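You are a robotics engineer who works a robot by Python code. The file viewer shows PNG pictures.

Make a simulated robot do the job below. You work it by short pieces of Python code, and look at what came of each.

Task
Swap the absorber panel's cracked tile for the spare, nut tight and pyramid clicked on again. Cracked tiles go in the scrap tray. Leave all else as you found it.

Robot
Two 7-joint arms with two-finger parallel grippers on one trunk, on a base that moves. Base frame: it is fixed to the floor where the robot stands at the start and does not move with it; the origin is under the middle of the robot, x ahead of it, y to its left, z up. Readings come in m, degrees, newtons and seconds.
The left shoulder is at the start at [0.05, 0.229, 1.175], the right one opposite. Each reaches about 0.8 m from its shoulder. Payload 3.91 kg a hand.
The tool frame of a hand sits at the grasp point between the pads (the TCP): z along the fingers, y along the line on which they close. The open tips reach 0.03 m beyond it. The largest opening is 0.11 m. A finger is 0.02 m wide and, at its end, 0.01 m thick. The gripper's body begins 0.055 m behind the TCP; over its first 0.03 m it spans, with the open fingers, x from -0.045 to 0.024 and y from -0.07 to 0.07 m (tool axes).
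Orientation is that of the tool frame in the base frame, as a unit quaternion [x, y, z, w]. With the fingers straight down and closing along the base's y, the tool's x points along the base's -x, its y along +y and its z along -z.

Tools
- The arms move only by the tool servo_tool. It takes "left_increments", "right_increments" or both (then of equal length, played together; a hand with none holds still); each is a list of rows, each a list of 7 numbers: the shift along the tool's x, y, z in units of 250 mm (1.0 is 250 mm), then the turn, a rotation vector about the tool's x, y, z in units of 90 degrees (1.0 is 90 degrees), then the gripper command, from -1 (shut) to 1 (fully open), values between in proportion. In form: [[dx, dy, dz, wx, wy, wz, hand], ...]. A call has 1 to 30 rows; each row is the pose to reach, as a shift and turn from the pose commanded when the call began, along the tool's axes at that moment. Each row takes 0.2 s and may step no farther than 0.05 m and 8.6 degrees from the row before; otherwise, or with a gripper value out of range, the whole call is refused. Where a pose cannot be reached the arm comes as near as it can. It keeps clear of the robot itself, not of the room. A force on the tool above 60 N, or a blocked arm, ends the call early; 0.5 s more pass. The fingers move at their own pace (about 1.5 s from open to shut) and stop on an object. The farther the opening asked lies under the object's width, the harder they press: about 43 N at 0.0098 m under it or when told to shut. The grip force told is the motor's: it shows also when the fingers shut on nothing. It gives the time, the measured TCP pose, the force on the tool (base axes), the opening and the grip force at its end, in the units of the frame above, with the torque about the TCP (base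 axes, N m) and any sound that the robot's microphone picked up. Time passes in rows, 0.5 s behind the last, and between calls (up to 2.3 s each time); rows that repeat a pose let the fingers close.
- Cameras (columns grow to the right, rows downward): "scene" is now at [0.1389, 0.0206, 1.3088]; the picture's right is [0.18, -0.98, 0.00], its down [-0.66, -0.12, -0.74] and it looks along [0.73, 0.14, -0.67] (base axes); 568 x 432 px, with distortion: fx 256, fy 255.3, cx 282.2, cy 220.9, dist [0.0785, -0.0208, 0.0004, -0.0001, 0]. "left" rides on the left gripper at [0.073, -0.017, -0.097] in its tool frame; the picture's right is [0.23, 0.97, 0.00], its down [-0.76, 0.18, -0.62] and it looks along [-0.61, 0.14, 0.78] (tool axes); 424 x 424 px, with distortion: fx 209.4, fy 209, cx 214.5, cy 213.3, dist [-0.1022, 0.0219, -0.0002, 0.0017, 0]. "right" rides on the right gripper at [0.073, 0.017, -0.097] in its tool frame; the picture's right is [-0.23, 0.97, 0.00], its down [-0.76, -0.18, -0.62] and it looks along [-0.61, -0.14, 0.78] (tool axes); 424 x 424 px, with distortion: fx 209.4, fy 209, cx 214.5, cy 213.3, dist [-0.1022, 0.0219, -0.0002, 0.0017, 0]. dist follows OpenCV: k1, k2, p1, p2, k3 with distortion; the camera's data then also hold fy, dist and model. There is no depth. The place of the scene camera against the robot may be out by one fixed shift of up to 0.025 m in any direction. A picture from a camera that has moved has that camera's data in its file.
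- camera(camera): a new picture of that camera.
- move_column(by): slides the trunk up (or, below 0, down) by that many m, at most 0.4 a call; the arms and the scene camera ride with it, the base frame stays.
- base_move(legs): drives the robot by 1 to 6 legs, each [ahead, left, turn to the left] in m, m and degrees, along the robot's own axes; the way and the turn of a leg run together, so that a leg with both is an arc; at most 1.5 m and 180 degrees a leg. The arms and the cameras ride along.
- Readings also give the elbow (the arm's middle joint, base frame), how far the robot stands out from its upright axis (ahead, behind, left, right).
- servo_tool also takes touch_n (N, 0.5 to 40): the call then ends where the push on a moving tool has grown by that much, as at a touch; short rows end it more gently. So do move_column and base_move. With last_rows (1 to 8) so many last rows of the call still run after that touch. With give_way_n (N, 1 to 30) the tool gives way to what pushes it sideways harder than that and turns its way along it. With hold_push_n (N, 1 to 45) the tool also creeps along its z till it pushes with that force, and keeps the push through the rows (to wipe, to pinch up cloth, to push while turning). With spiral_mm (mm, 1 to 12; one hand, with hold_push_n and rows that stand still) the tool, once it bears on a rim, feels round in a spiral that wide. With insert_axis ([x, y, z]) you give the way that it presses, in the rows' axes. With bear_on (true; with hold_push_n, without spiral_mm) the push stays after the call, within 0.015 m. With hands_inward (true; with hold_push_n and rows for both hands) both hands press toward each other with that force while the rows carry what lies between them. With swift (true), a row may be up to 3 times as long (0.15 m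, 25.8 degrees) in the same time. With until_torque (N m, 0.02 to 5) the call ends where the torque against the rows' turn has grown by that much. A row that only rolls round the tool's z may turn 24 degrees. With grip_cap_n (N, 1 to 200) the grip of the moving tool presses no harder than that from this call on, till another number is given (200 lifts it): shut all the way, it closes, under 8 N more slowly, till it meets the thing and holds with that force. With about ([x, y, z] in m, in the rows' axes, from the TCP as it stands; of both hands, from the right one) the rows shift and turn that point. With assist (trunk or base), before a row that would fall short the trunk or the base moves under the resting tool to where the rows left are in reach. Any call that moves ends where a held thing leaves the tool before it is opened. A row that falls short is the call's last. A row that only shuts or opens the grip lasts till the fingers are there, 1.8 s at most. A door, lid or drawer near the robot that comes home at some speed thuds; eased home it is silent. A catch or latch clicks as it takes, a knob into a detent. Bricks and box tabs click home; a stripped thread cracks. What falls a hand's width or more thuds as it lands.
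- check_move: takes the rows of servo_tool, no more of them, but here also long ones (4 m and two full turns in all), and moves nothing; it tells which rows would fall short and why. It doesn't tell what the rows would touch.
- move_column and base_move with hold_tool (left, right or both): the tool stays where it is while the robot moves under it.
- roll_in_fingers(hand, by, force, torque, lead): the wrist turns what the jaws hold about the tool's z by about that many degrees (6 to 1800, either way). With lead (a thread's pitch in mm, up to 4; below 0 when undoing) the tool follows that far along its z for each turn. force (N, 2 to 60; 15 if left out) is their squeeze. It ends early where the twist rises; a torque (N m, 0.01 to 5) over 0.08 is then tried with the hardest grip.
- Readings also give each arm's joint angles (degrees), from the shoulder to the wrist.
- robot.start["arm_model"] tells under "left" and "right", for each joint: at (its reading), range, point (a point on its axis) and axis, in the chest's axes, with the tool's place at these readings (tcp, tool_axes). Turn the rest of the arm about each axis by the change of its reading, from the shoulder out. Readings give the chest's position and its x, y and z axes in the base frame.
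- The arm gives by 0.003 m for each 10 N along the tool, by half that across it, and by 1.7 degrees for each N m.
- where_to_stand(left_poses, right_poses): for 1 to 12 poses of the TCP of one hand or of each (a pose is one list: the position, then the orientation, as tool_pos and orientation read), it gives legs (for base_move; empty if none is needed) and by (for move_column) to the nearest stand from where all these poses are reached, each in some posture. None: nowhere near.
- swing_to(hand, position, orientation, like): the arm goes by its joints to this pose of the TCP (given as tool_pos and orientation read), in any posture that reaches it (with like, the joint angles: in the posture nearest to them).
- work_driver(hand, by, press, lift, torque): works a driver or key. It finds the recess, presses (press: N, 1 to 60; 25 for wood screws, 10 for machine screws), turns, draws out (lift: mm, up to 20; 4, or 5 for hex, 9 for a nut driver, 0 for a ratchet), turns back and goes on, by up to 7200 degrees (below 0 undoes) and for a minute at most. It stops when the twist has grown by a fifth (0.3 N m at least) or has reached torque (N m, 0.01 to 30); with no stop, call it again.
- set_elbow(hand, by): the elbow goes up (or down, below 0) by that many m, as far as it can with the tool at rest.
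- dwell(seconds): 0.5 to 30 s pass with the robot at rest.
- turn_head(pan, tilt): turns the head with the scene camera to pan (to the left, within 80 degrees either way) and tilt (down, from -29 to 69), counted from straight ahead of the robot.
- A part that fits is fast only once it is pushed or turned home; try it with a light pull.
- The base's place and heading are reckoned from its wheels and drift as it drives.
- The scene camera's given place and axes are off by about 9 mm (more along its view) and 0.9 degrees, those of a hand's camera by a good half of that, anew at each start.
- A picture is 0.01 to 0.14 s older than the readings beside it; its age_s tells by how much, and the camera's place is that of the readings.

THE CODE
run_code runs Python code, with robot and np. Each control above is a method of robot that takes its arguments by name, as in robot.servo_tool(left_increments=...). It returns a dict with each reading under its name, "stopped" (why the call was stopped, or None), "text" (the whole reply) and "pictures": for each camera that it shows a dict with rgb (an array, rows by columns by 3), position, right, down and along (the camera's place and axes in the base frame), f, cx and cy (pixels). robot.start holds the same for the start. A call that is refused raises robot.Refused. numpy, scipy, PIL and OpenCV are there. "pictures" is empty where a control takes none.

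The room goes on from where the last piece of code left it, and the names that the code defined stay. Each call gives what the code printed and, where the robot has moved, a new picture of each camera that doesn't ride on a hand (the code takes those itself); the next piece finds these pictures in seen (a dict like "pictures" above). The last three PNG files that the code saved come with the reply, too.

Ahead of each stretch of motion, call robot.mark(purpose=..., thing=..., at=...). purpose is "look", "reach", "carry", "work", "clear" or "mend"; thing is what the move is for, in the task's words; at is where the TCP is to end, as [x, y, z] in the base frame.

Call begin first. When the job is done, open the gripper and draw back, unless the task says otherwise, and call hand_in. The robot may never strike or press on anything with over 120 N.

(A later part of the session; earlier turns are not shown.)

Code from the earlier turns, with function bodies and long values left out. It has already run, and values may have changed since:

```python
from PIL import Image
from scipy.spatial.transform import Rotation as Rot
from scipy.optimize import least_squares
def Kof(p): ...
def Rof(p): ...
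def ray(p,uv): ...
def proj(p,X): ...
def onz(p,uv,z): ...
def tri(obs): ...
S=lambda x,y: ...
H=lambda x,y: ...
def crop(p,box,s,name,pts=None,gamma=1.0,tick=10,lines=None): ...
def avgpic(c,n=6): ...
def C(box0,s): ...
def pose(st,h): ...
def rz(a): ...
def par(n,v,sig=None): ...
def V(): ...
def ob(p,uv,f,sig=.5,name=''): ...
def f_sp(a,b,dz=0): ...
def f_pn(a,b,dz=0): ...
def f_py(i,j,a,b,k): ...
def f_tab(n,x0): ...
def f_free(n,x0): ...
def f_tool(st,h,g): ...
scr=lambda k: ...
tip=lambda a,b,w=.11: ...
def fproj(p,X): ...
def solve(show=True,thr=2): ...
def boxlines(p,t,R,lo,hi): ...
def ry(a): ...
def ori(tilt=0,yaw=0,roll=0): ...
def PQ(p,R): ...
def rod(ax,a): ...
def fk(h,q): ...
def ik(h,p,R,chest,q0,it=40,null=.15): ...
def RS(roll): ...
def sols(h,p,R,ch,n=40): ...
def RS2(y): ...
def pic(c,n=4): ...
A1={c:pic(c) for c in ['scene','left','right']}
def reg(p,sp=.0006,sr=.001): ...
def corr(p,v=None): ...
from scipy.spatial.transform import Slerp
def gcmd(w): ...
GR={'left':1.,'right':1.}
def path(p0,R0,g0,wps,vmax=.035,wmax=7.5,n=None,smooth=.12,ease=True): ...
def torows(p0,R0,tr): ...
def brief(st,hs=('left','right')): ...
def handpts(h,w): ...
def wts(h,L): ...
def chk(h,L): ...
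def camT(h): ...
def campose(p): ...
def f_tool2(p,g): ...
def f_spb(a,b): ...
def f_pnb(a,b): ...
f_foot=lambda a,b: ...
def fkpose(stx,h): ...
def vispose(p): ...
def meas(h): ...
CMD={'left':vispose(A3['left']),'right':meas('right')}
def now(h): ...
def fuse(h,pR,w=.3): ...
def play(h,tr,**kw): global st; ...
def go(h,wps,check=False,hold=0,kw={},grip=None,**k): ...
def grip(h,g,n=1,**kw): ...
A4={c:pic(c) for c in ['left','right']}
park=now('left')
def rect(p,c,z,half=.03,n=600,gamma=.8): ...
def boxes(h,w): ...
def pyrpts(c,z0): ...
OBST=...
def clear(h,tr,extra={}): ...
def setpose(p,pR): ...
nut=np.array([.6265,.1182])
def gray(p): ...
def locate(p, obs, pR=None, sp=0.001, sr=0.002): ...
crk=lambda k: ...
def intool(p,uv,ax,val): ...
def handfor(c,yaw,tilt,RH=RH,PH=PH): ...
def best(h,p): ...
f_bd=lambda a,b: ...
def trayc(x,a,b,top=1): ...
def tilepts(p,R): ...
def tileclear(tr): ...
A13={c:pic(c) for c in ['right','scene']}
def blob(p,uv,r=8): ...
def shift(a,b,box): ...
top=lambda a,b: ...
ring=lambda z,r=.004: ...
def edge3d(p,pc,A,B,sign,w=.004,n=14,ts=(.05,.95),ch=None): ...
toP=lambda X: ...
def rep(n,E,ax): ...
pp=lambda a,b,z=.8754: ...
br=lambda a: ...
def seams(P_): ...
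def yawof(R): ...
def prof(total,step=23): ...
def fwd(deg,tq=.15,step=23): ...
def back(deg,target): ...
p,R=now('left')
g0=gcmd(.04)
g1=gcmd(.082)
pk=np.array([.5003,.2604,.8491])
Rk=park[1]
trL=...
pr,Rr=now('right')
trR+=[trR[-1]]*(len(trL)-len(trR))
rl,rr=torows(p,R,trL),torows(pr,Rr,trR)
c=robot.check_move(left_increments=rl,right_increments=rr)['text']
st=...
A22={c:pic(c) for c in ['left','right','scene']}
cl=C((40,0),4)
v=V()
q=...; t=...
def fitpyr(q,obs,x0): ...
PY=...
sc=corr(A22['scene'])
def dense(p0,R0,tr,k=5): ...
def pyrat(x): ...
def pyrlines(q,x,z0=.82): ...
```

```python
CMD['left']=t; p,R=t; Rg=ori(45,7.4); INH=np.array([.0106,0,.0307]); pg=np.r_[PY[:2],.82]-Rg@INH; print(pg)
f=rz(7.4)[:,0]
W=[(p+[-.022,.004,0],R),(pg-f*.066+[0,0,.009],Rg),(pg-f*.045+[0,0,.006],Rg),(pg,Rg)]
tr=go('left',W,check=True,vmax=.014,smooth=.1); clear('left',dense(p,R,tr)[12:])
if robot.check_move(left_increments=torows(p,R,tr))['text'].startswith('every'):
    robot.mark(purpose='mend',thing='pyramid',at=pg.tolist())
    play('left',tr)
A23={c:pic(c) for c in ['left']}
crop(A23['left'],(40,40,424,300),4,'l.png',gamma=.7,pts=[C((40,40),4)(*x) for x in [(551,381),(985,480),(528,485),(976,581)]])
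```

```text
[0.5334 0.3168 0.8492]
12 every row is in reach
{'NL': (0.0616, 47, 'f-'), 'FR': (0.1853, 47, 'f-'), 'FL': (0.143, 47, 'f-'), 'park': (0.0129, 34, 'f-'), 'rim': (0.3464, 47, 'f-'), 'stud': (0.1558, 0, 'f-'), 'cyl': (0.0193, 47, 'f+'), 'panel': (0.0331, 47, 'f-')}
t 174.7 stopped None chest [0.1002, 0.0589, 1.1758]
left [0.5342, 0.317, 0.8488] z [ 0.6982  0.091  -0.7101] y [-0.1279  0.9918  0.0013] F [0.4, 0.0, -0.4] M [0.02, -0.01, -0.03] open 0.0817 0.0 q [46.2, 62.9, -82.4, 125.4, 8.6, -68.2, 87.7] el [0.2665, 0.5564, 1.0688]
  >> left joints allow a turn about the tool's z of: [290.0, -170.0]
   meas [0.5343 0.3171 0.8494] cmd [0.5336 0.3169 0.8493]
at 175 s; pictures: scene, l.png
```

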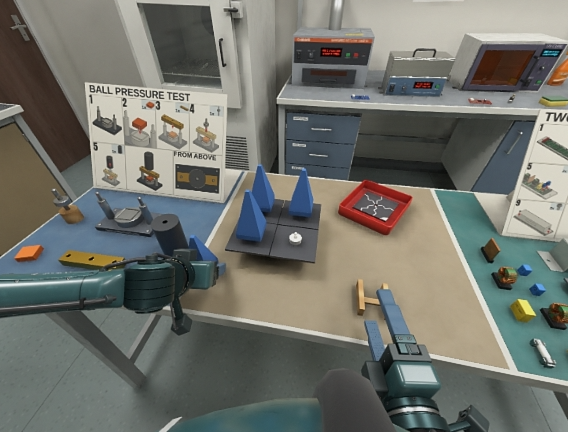

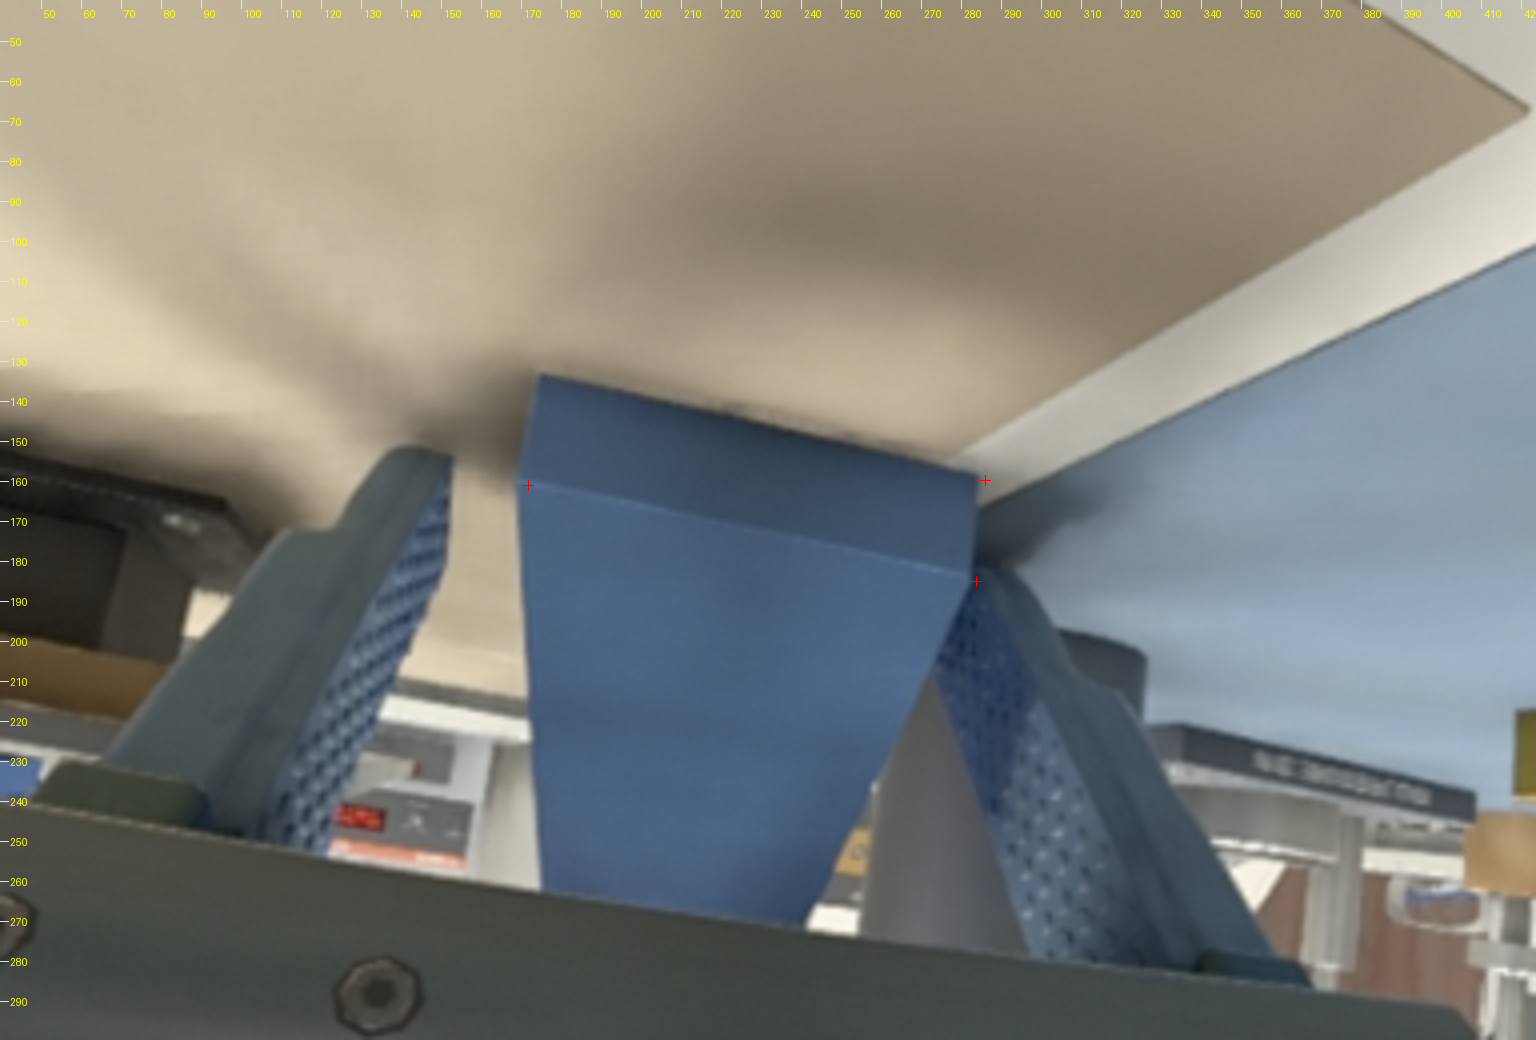

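```python
robot.mark(purpose='reach',thing='pyramid',at=pg.tolist())
grip('left',-1,2,grip_cap_n=25)
Lg2=pic('left'); OBST.pop('park'); p,R=now('left'); pV=np.array([.6131,.1181,.947]); RV=ori(45,.65)
W=[(p+[-.006,0,.03],R),([.51,.29,.92],ori(45,4)),([.515,.14,.96],RV),([.56,.118,.958],RV),(pV,RV)]
tr=go('left',W,check=True,vmax=.024,smooth=.14); clear('left',tr)
PP=(pyrat(PY)-p)@R
from scipy.spatial import cKDTree
print({n:round(min(cKDTree(Q).query(x[0]+PP@x[1].T)[0].min() for x in tr),4) for n,Q in OBST.items()})
if abs(st['left_opening']-.0554)<.002 and robot.check_move(left_increments=torows(p,R,tr))['text'].startswith('every'):
    robot.mark(purpose='carry',thing='pyramid',at=pV.tolist())
    play('left',tr)
A24={c:pic(c) for c in ['left','right']}
crop(A24['left'],(40,0,424,300),4,'l.png',gamma=.7); crop(A24['right'],(170,130,290,260),8,'r.png',gamma=.7)
```

```text
t 176.3 stopped None chest [0.1002, 0.0589, 1.1758]
left [0.5342, 0.317, 0.8489] z [ 0.6984  0.0891 -0.7102] y [-0.1271  0.9919 -0.0005] F [-0.5, 0.3, -0.1] M [0.0, 0.03, -0.02] open 0.0548 24.7 q [46.2, 62.9, -82.4, 125.3, 8.6, -68.1, 87.7] el [0.2665, 0.5564, 1.0688]
  >> left_mean force: [0.11, 0.01, -0.06]
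  >> right_mean force: [0.14, 0.17, 0.04]
  >> left joints allow a turn about the tool's z of: [290.0, -170.0]
   meas [0.5344 0.3171 0.8494] cmd [0.5339 0.3169 0.8493]
17 every row is in reach
{'NL': (0.0479, 16, 'body'), 'FR': (0.0642, 16, 'f-'), 'FL': (0.0883, 16, 'f+'), 'rim': (0.2069, 16, 'f-'), 'stud': (0.0137, 16, 'f+'), 'cyl': (0.049, 0, 'f+'), 'panel': (0.0356, 2, 'f-')}
{'NL': np.float64(0.0428), 'FR': np.float64(0.0473), 'FL': np.float64(0.0665), 'rim': np.float64(0.1845), 'stud': np.float64(0.0183), 'cyl': np.float64(0.0308), 'panel': np.float64(0.0169)}
t 180.2 stopped None chest [0.1, 0.0605, 1.1762]
left [0.6131, 0.1192, 0.948] z [ 0.7092  0.0117 -0.7049] y [-0.0171  0.9999 -0.0006] F [0.4, -0.6, 0.1] M [-0.01, 0.02, -0.02] open 0.0549 24.8 q [62.7, 25.9, -77.3, 109.9, 22.6, -89.0, 77.6] el [0.4059, 0.405, 1.05]
  >> left joints allow a turn about the tool's z of: [300.0, -140.0]
   meas [0.6133 0.1193 0.9483] cmd [0.6132 0.1185 0.9474]
at 180 s; pictures: scene, l.png, r.png
```

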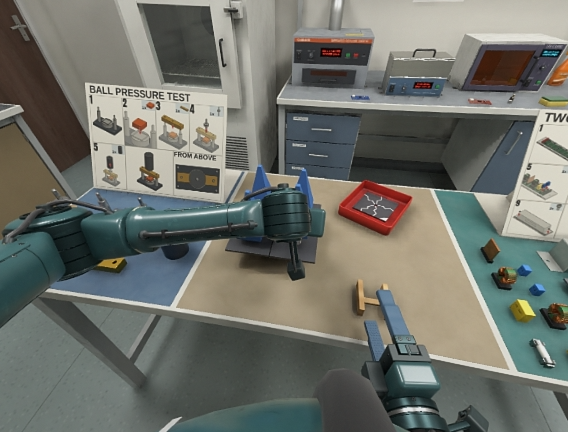

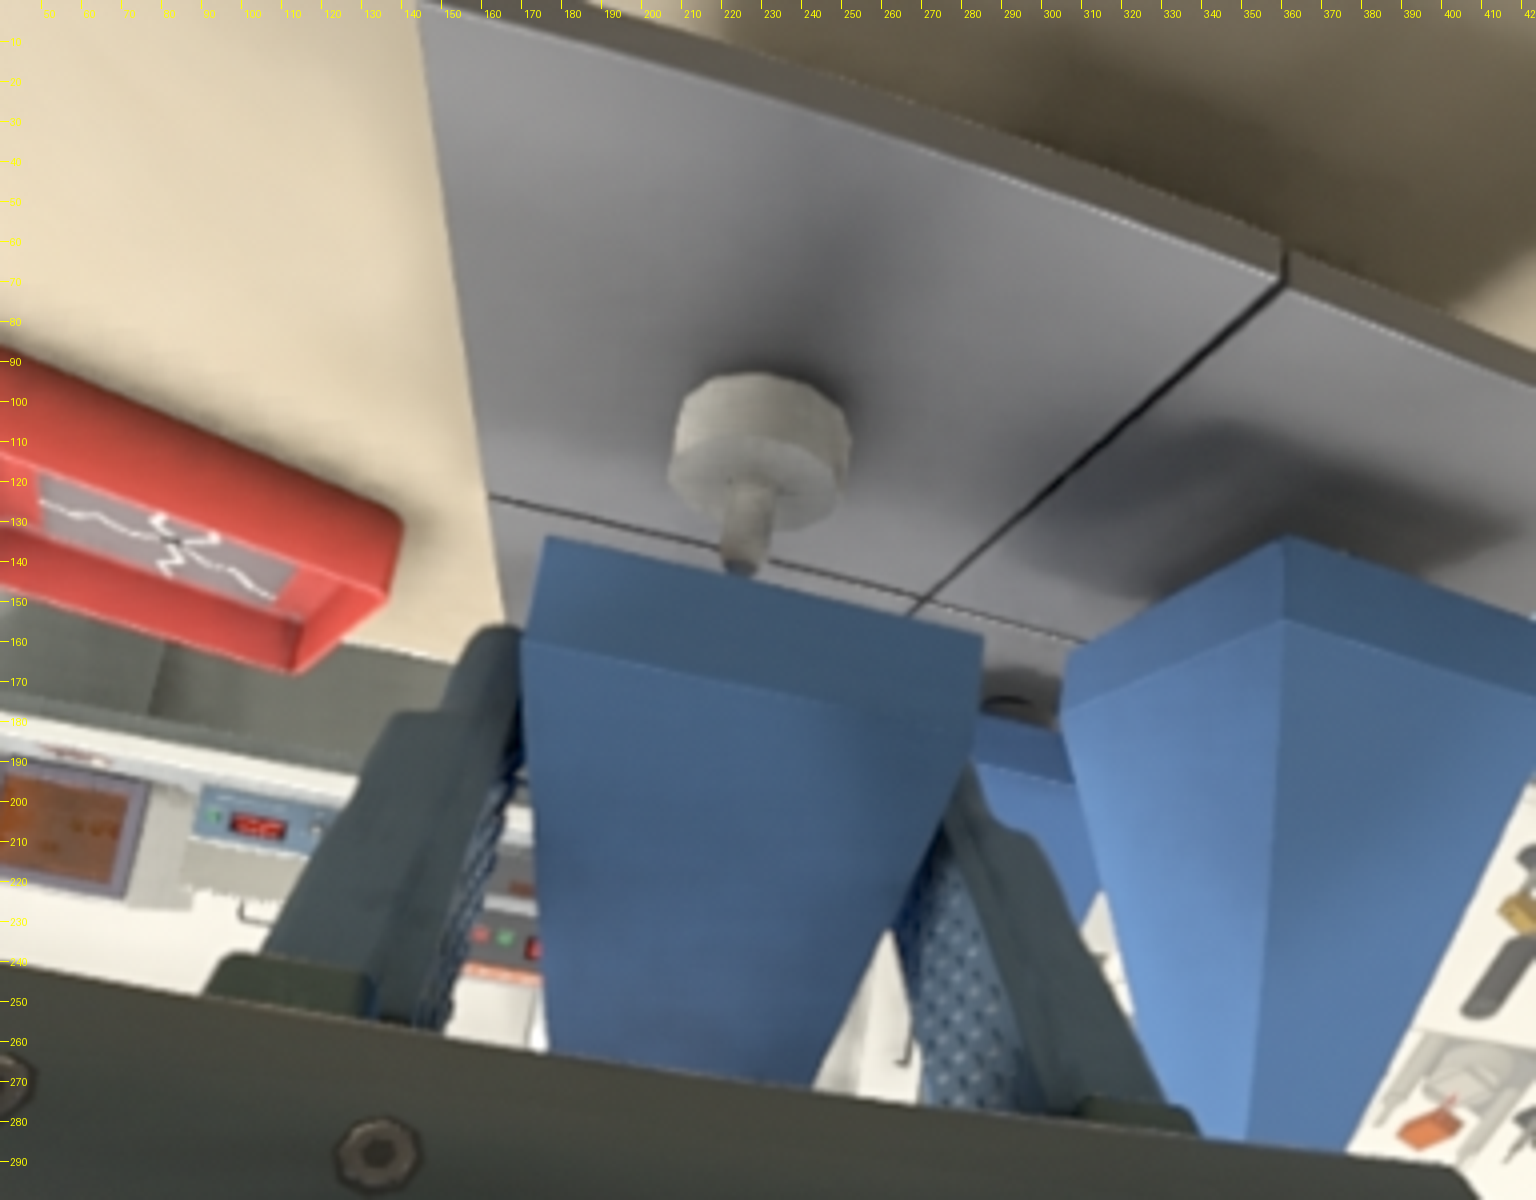

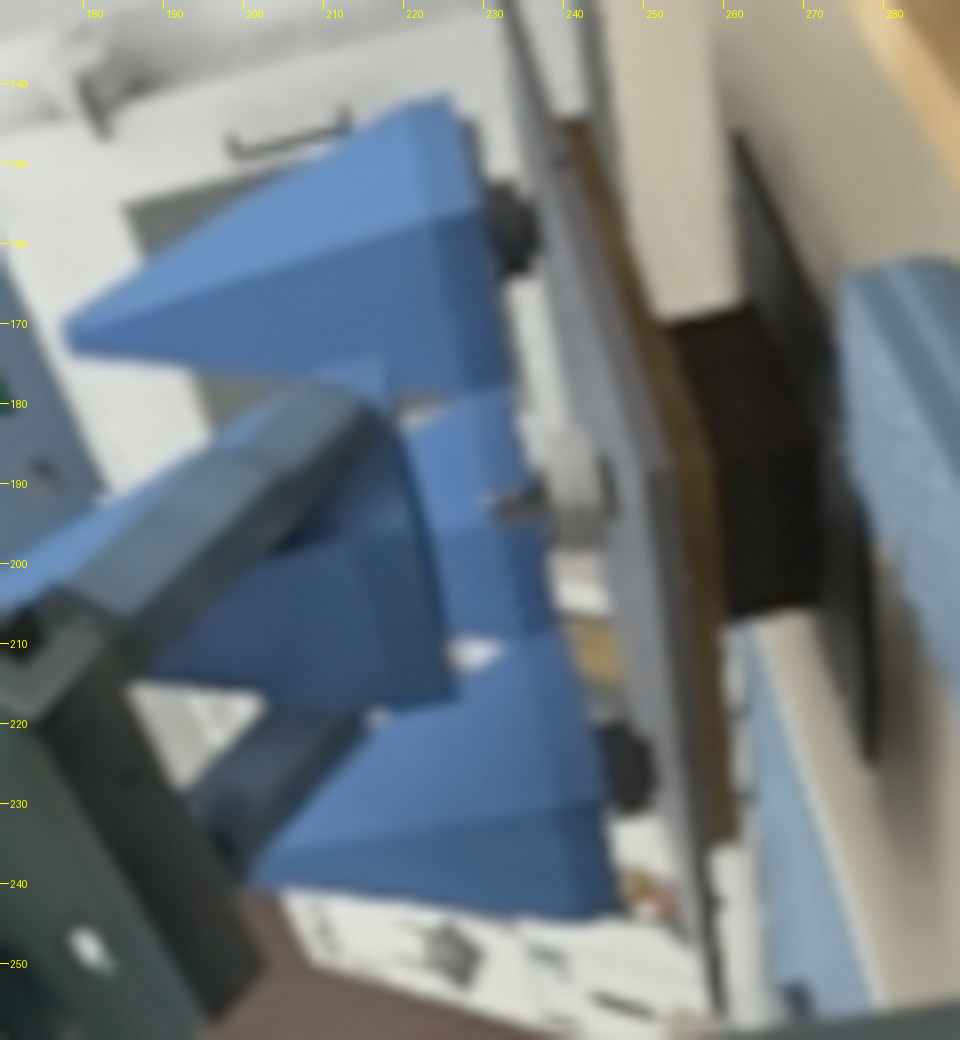

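```python
cl=C((40,0),4)
q,t,pl=locate(A24['left'],[(f_pn(0,0)(v),cl(926,599)),(f_pn(0,-1)(v),cl(489,496)),(f_py(-1,1,-1,-1,1)(v),cl(1288,535)),(f_py(-1,1,-1,-1,2)(v),cl(1284,618)),(f_py(-1,1,1,-1,1)(v),cl(1067,652)),(v['nuttop'],cl(754,491))],meas('left'),.0006,.0012)
def fitheld(q,R,uvs):
    Rb=R@ori(45).T
    f=lambda x,a,b,k:x+Rb@np.array([a*v['pyr'][0],b*v['pyr'][0],k*.0131])
    o=least_squares(lambda x:np.concatenate([fproj(q,f(x,*abk))-cl(*uv) for uv,abk in zip(uvs,[(-1,-1,0),(-1,1,0),(-1,-1,1),(-1,1,1)])]),[.627,.118,.92]); return o.x,o.fun.round(1)
b_now=fitheld(q,t[1],[(548,534),(984,635),(523,639),(973,738)]); print(b_now,t[1].T@(b_now[0]-t[0]))
t4=vispose(A4['left']); b4=fitheld(corr(A4['left']),t4[1],[(546,540),(981,638),(522,645),(971,740)]); print(b4,t4[1].T@(b4[0]-t4[0]))
print(shift(A4['left'],A24['left'],(178,150,268,215)),f_py(-1,-1,0,0,1)(v))
```

```text
pose [0.6128 0.1185 0.948 ] rms 0.56
(array([0.626 , 0.1186, 0.9187]), array([-0.5,  0.2,  0.1,  0.4,  0.3,  0.1,  0.1, -0.6])) [ 0.0115 -0.0001  0.0301]
(array([0.6265, 0.1179, 0.9307]), array([-0.3, -0.1,  0.1,  0.6,  0.2, -0.3, -0.1, -0.2])) [ 0.0109 -0.0002  0.0302]
[6.9542 0.9302] [0.6266 0.1185 0.8908]
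at 180 s; pictures: none, as the robot has not moved
```

```python
CMD['left']=t; p,R=t; b=b_now[0]; D=rz(-.25); p2=b+D@(p-b)+[.0006,-.0002,0]; R2=D@R
robot.mark(purpose='carry',thing='pyramid',at=(p2-[0,0,.028]).tolist())
play('left',[(p2-[0,0,d],R2,-1) for d in [.003,.008,.012,.015,.017,.019,.021,.023,.025,.027,.029]],touch_n=5)
A25={c:pic(c) for c in ['left','right']}
crop(A25['left'],(40,0,424,300),4,'l.png',gamma=.7); crop(A25['right'],(170,130,290,260),8,'r.png',gamma=.7)
```

```text
t 182.7 stopped None chest [0.0999, 0.0604, 1.1762]
left [0.6145, 0.1188, 0.9202] z [ 0.7074  0.0034 -0.7068] y [-0.0045  1.      0.0003] F [0.0, -0.6, 1.8] M [0.06, 0.06, 0.02] open 0.0549 24.2 q [60.0, 26.0, -78.9, 108.0, 19.6, -85.7, 78.0] el [0.3999, 0.41, 1.0355]
  >> left joints allow a turn about the tool's z of: [300.0, -140.0]
  >> heard: snap
   meas [0.6142 0.1188 0.9202] cmd [0.6134 0.1183 0.919 ]
at 183 s; pictures: scene, l.png, r.png
```

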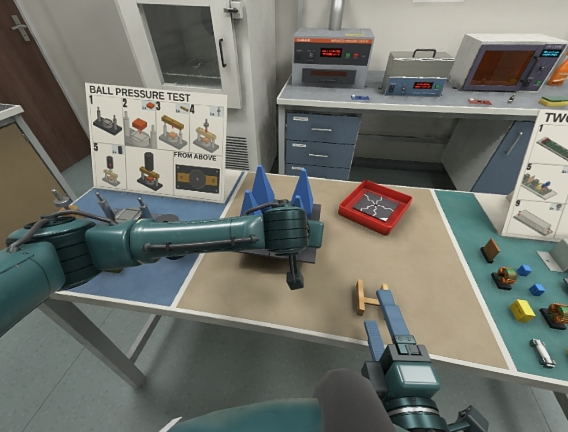

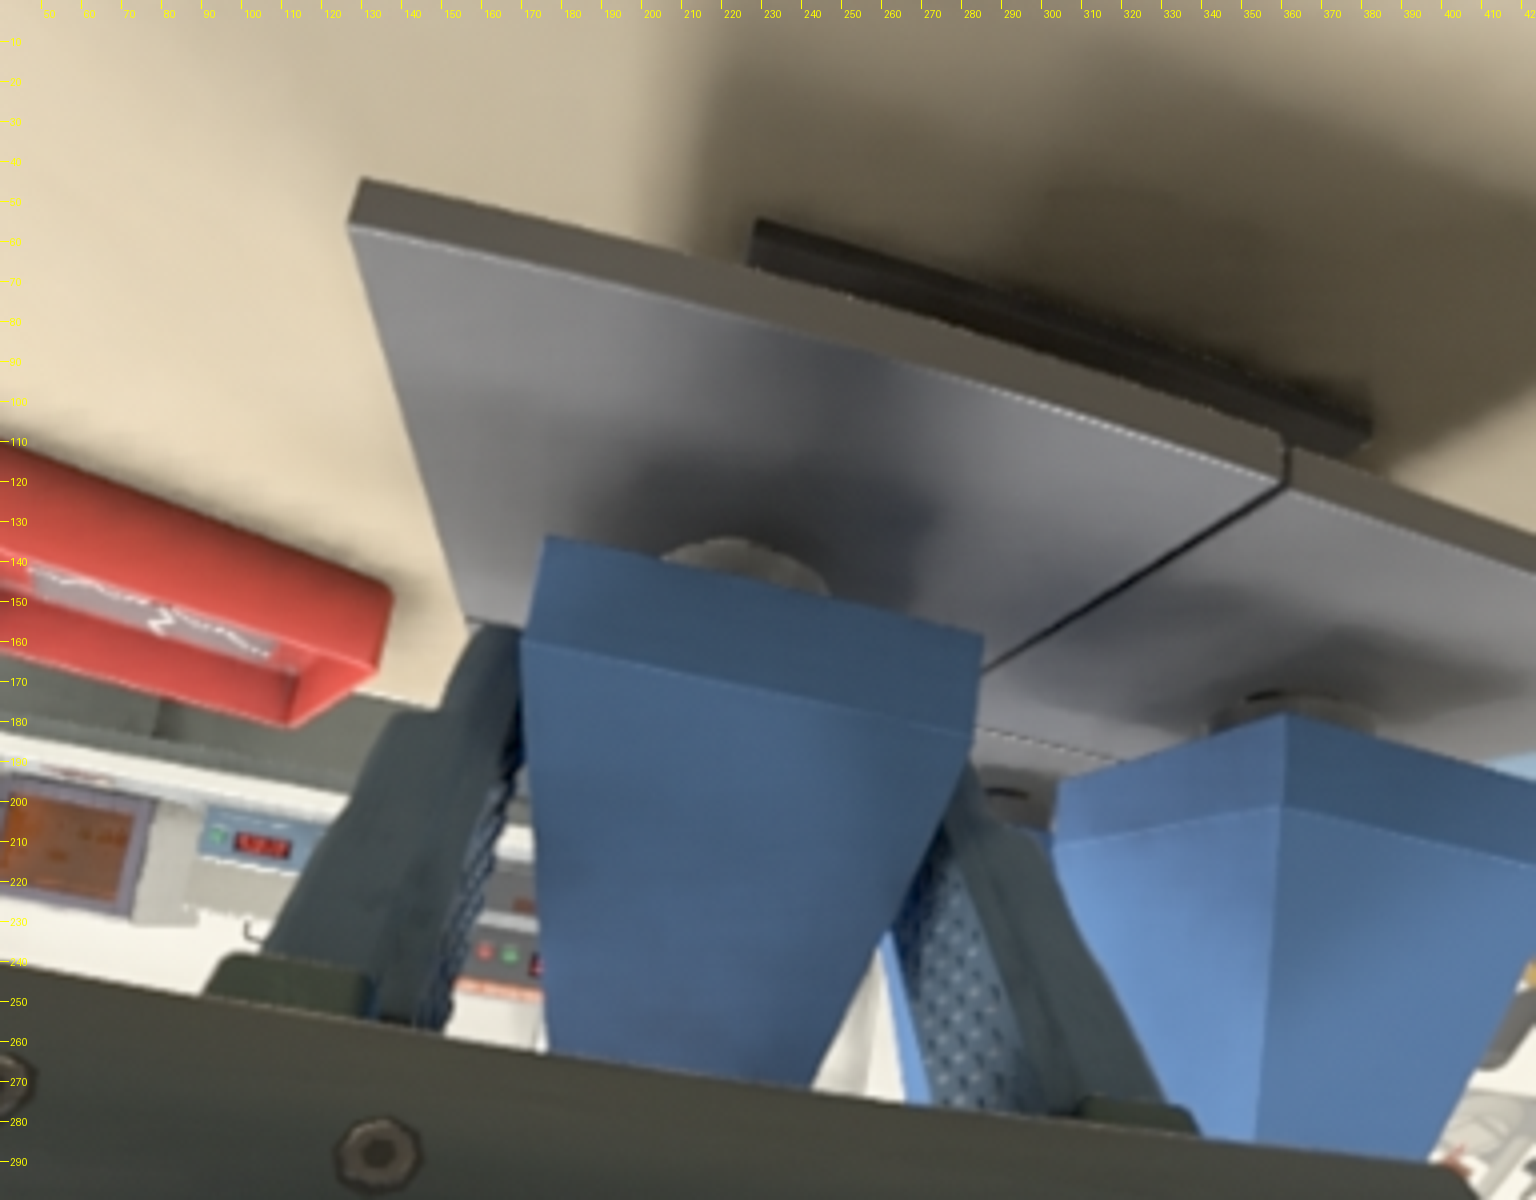

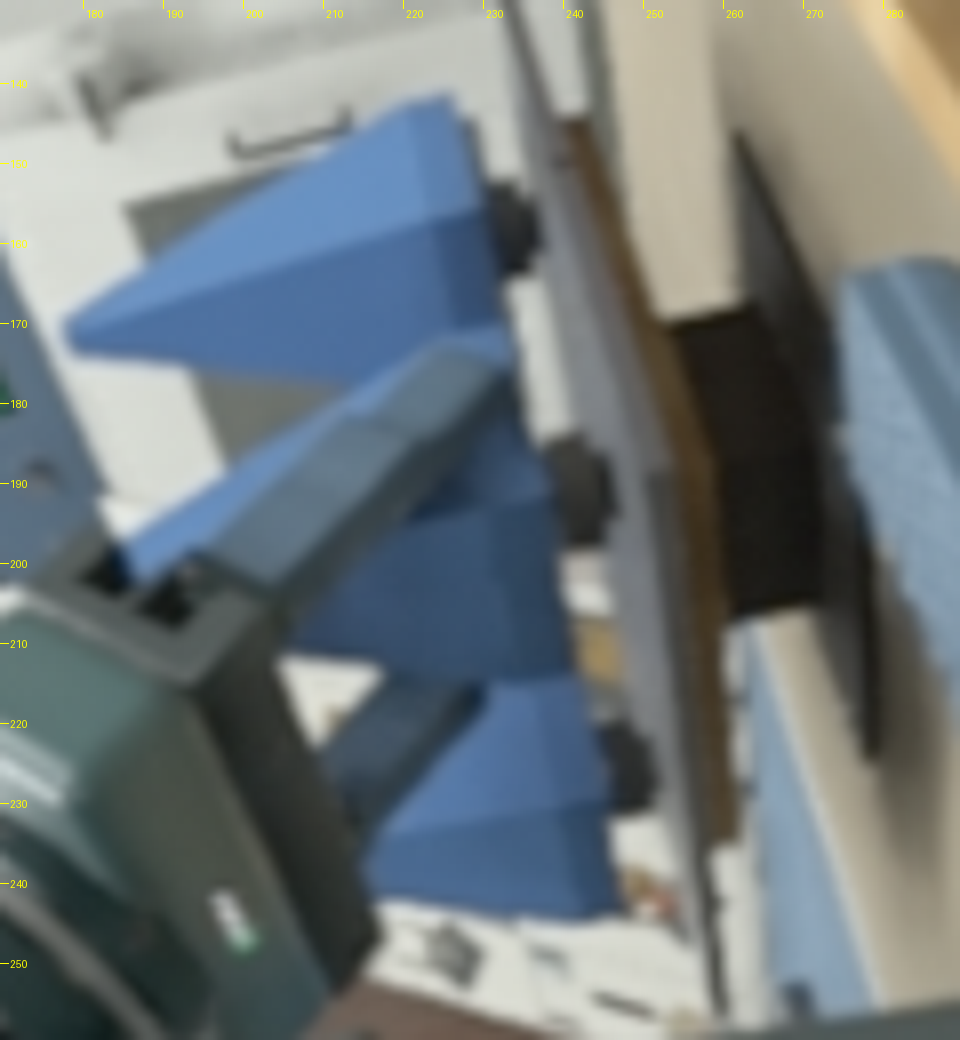

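```python
p,R=now('left'); robot.mark(purpose='work',thing='pyramid',at=p.tolist())
play('left',[(p-[0,0,d],R,-1) for d in [.0007,.0013,.0013]])
```

```text
t 183.4 stopped None chest [0.0997, 0.0605, 1.1762]
left [0.6144, 0.1188, 0.9201] z [ 0.7074  0.0034 -0.7068] y [-0.0045  1.      0.0003] F [-0.3, 1.0, 4.3] M [0.05, 0.13, 0.03] open 0.0549 24.4 q [60.0, 26.0, -78.9, 108.0, 19.5, -85.7, 78.0] el [0.3999, 0.41, 1.0355]
  >> left joints allow a turn about the tool's z of: [300.0, -140.0]
   meas [0.6142 0.1188 0.9202] cmd [0.6134 0.1183 0.9177]
at 183 s; pictures: scene
```

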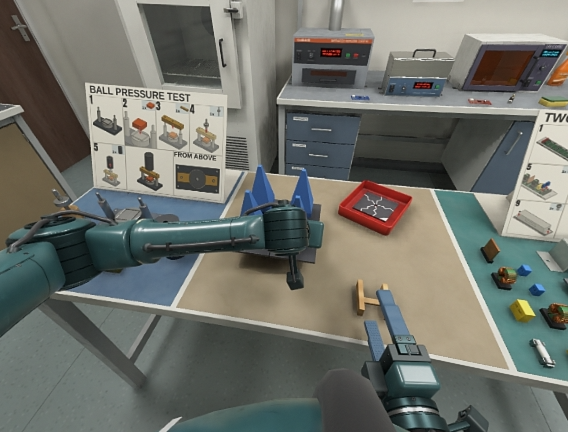

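```python
p,R=now('left'); La=pic('left')
play('left',[(np.r_[p[:2],z],R,-1) for z in [.9193,.9205,.9214,.9214,.9214]])
Lb=pic('left'); print(shift(La,Lb,(110,30,380,120)))
```

```text
t 184.5 stopped None chest [0.1002, 0.0605, 1.1761]
left [0.6144, 0.1188, 0.9201] z [ 0.7074  0.0052 -0.7068] y [-0.0052  1.      0.0022] F [-0.8, 0.1, -2.2] M [0.08, 0.02, 0.02] open 0.0549 24.9 q [60.0, 26.0, -78.8, 108.1, 19.6, -85.8, 78.0] el [0.3999, 0.41, 1.0355]
  >> left_mean force: [0.39, 0.11, -1.92]
  >> right_mean force: [0.45, 0.03, 0.5]
  >> left joints allow a turn about the tool's z of: [300.0, -140.0]
   meas [0.6142 0.1188 0.9203] cmd [0.6134 0.1183 0.9214]
[ 0.0683 -0.1029]
at 185 s; pictures: scene
```

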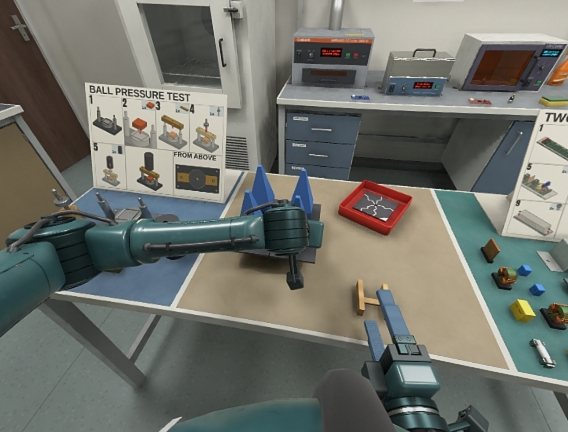

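```python
p,R=now('left'); pe=np.array([.46,.21,.99]); robot.mark(purpose='clear',thing='pyramid',at=pe.tolist())
pn=np.r_[p[:2],.92]; play('left',[(pn,R,-1),(pn,R,gcmd(.084))])
OBST['NR']=pyrpts(nut,.8907); p,R=now('left')
W=[([.525,.118,.94],R,gcmd(.084)),(pe,R,1.)]
tr=go('left',W,check=True,vmax=.022,smooth=.2); clear('left',tr)
if st['left_opening']>.078 and robot.check_move(left_increments=torows(p,R,tr))['text'].startswith('every'): play('left',tr)
A26={c:pic(c) for c in ['left','right','scene']}
crop(A26['left'],(0,0,300,280),5,'l.png',gamma=.7); crop(A26['right'],(160,115,290,265),8,'r.png',gamma=.7)
Image.fromarray(np.vstack([np.array(crop(x,(0,150,568,390),3,None,tick=0)) for x in (A1['scene'],A26['scene'])])).save('s.png')
```

```text
t 185.4 stopped None chest [0.1, 0.0605, 1.1762]
left [0.6146, 0.1187, 0.9204] z [ 0.7074  0.0034 -0.7068] y [-0.0045  1.      0.0003] F [0.1, -0.4, 0.9] M [0.05, -0.02, 0.01] open 0.0841 0.1 q [60.0, 25.9, -78.8, 108.0, 19.6, -85.8, 78.0] el [0.3999, 0.41, 1.0355]
  >> left joints allow a turn about the tool's z of: [300.0, -140.0]
   meas [0.6143 0.1186 0.9205] cmd [0.6137 0.1184 0.9202]
12 left hand would fall short: row 10, 11, 12 (row 10: joint 4 at its end (1 is at the shoulder); short by 0.008 m and 0.0 degrees; the last pose is in reach with the trunk moved by 0.1 m; with assist the robot looks for a place from which the rows are in reach)
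{'NL': (0.0164, 0, 'f+'), 'FR': (0.0673, 0, 'f-'), 'FL': (0.0678, 0, 'f+'), 'rim': (0.185, 0, 'f-'), 'stud': (0.0418, 0, 'f-'), 'cyl': (0.1466, 11, 'f+'), 'panel': (0.0182, 0, 'f+'), 'NR': (0.0136, 0, 'f-')}
at 185 s; pictures: scene, l.png, r.png, s.png
```

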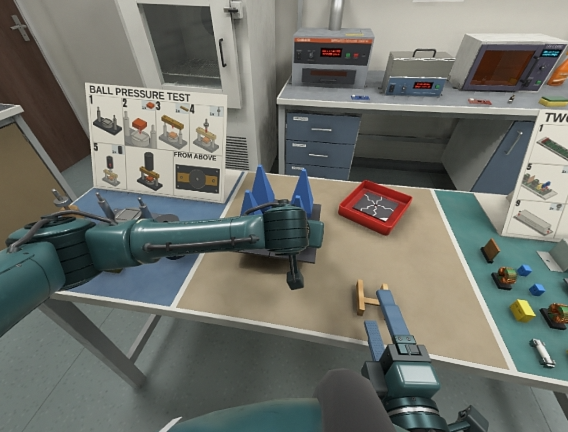

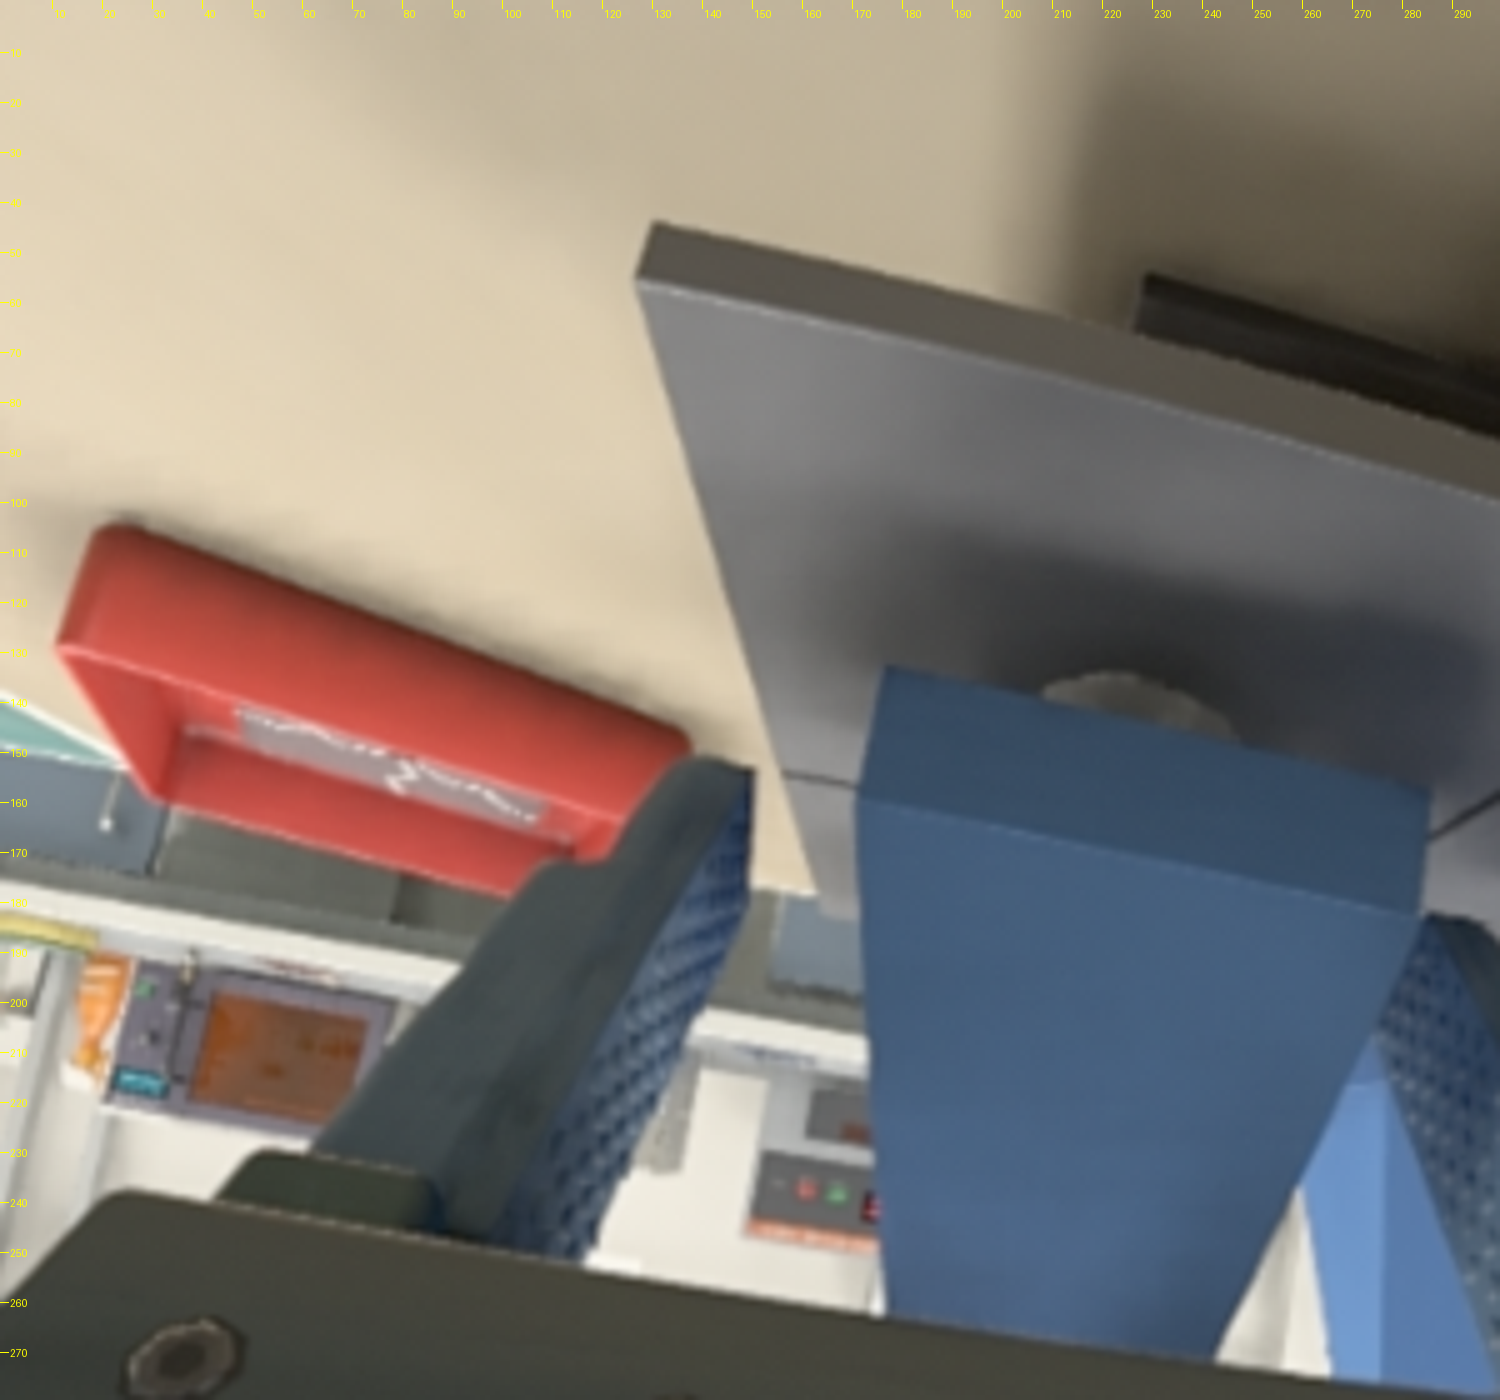

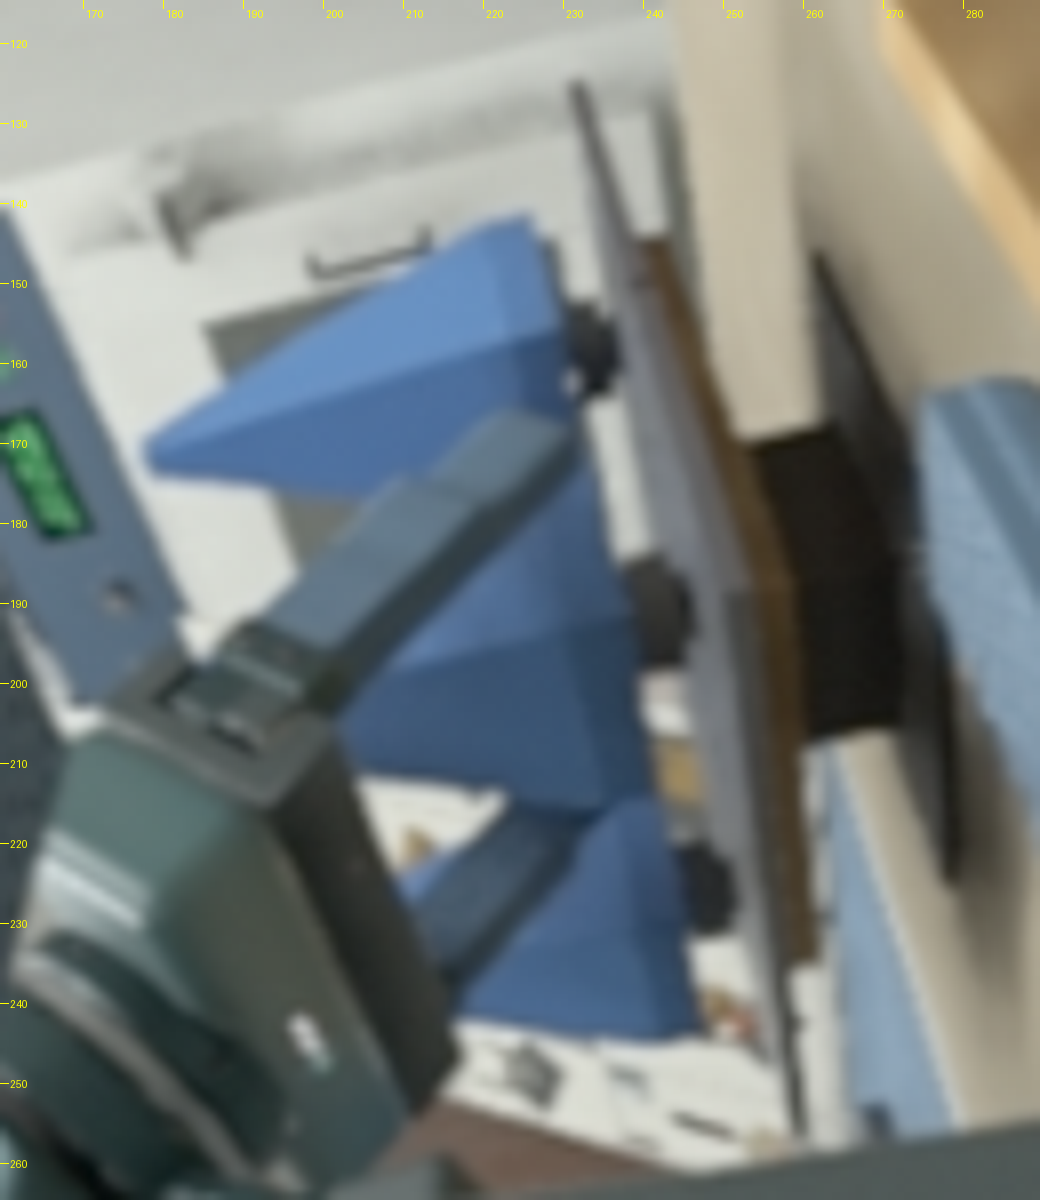

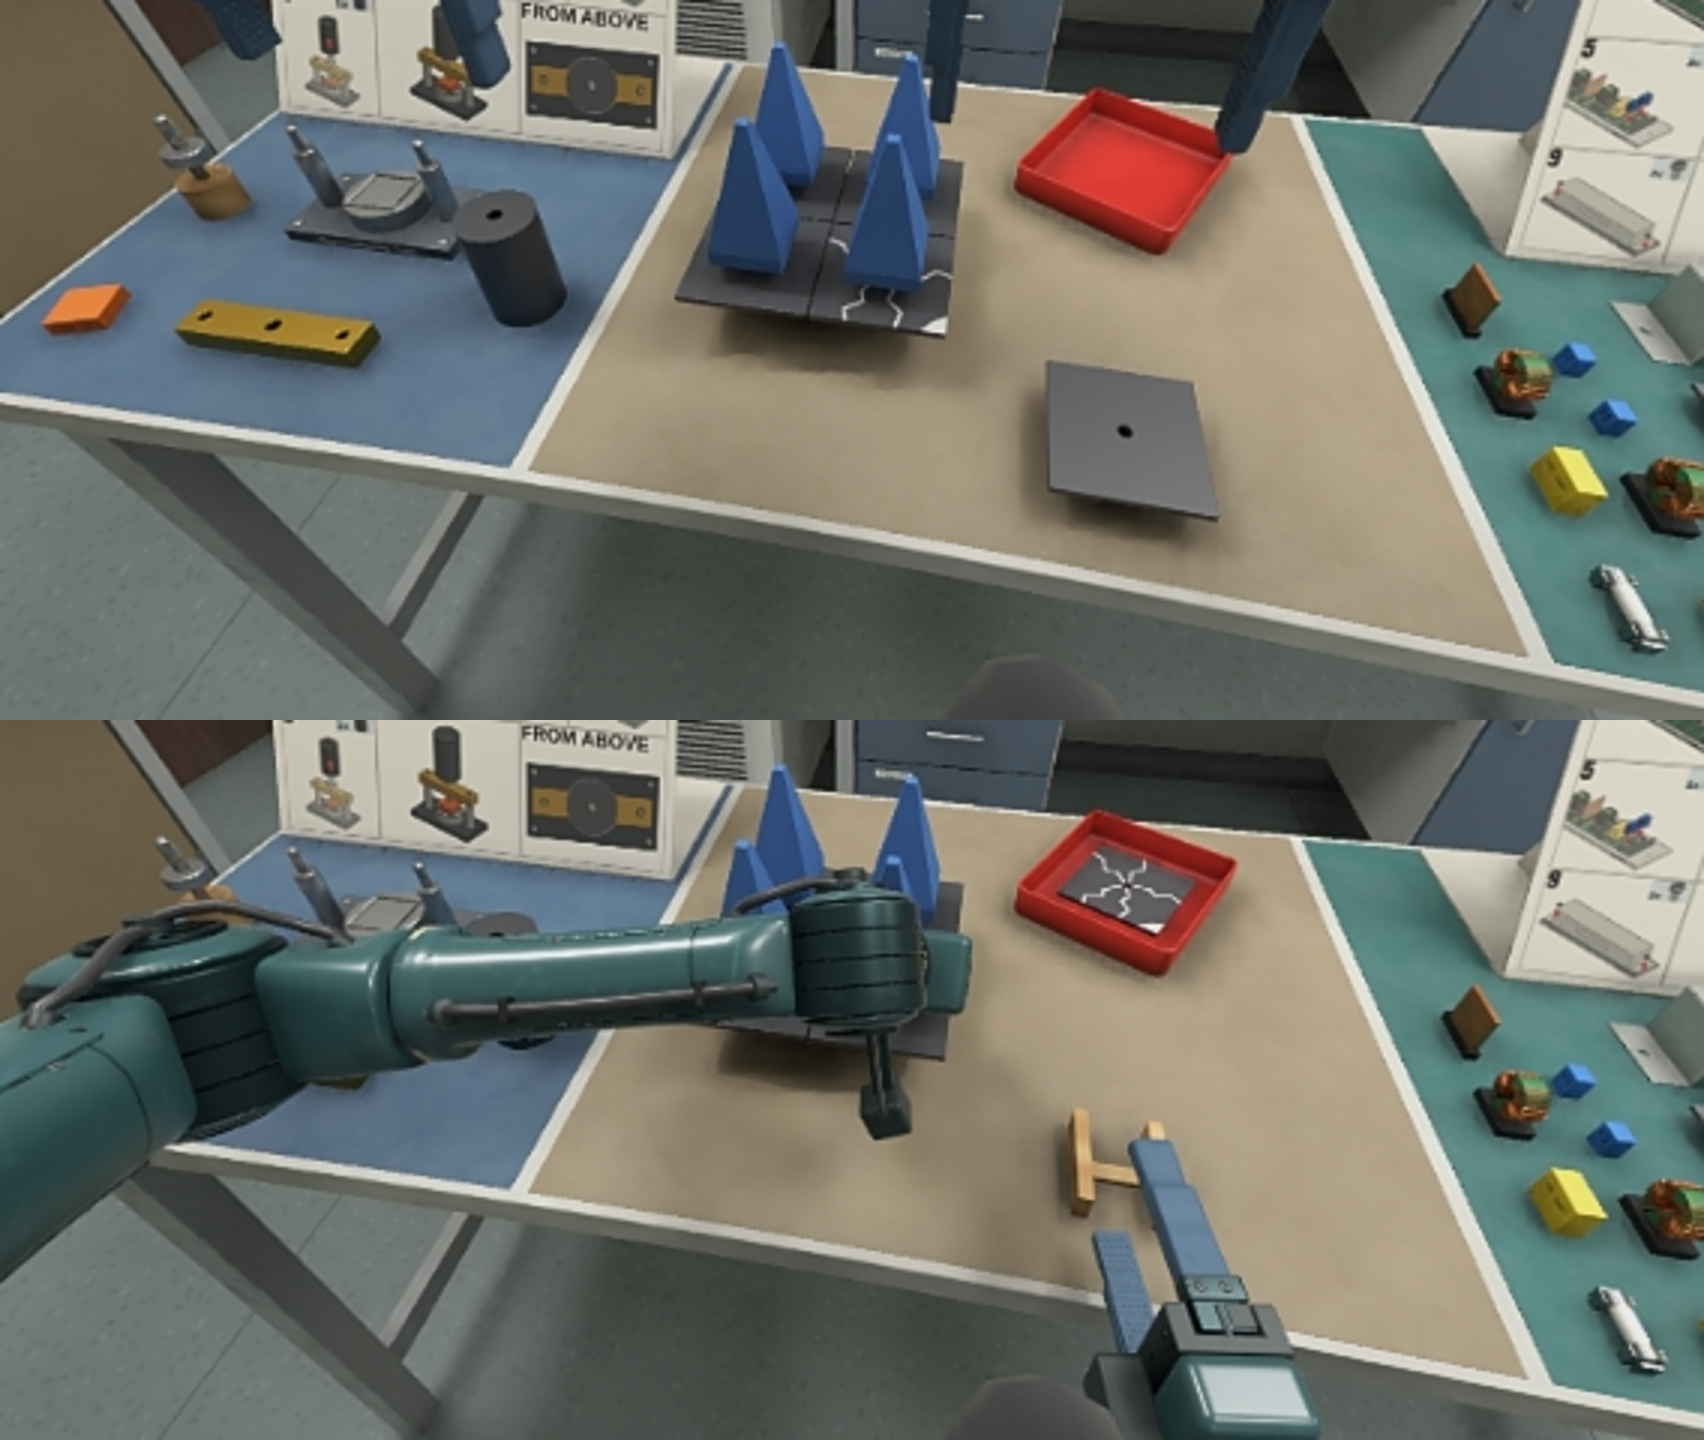

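```python
p,R=now('left'); pe=np.array([.46,.21,.98])
W=[([.525,.118,.94],R,gcmd(.084)),(pe,ori(20),1.)]
tr=go('left',W,check=True,vmax=.022,smooth=.2); clear('left',tr)
if robot.check_move(left_increments=torows(p,R,tr))['text'].startswith('every'):
    robot.mark(purpose='clear',thing='pyramid',at=pe.tolist()); play('left',tr)
A26={c:pic(c) for c in ['left','right','scene']}
crop(A26['left'],(0,60,300,280),5,'l.png',gamma=.7); crop(A26['right'],(160,115,290,265),8,'r.png',gamma=.7)
Image.fromarray(np.vstack([np.array(crop(x,(0,150,568,390),3,None,tick=0)) for x in (A1['scene'],A26['scene'])])).save('s.png')
```

```text
12 every row is in reach
{'NL': (0.0164, 0, 'f+'), 'FR': (0.0672, 0, 'f-'), 'FL': (0.0677, 0, 'f+'), 'rim': (0.1849, 0, 'f-'), 'stud': (0.0418, 0, 'f-'), 'cyl': (0.1448, 11, 'f+'), 'panel': (0.0182, 0, 'f+'), 'NR': (0.0136, 0, 'f-')}
t 188.1 stopped None chest [0.1, 0.0601, 1.1741]
left [0.4593, 0.2086, 0.9805] z [ 0.3426 -0.0007 -0.9395] y [0.0039 1.     0.0007] F [0.0, 0.2, -0.3] M [0.0, -0.02, 0.0] open 0.1085 0.0 q [64.9, 46.0, -67.8, 137.6, 60.2, -102.9, 81.8] el [0.3612, 0.4984, 1.0842]
  >> left joints allow a turn about the tool's z of: [260.0, -100.0]
   meas [0.4598 0.2091 0.9805] cmd [0.4599 0.2097 0.9801]
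at 188 s; pictures: scene, l.png, r.png, s.png
```

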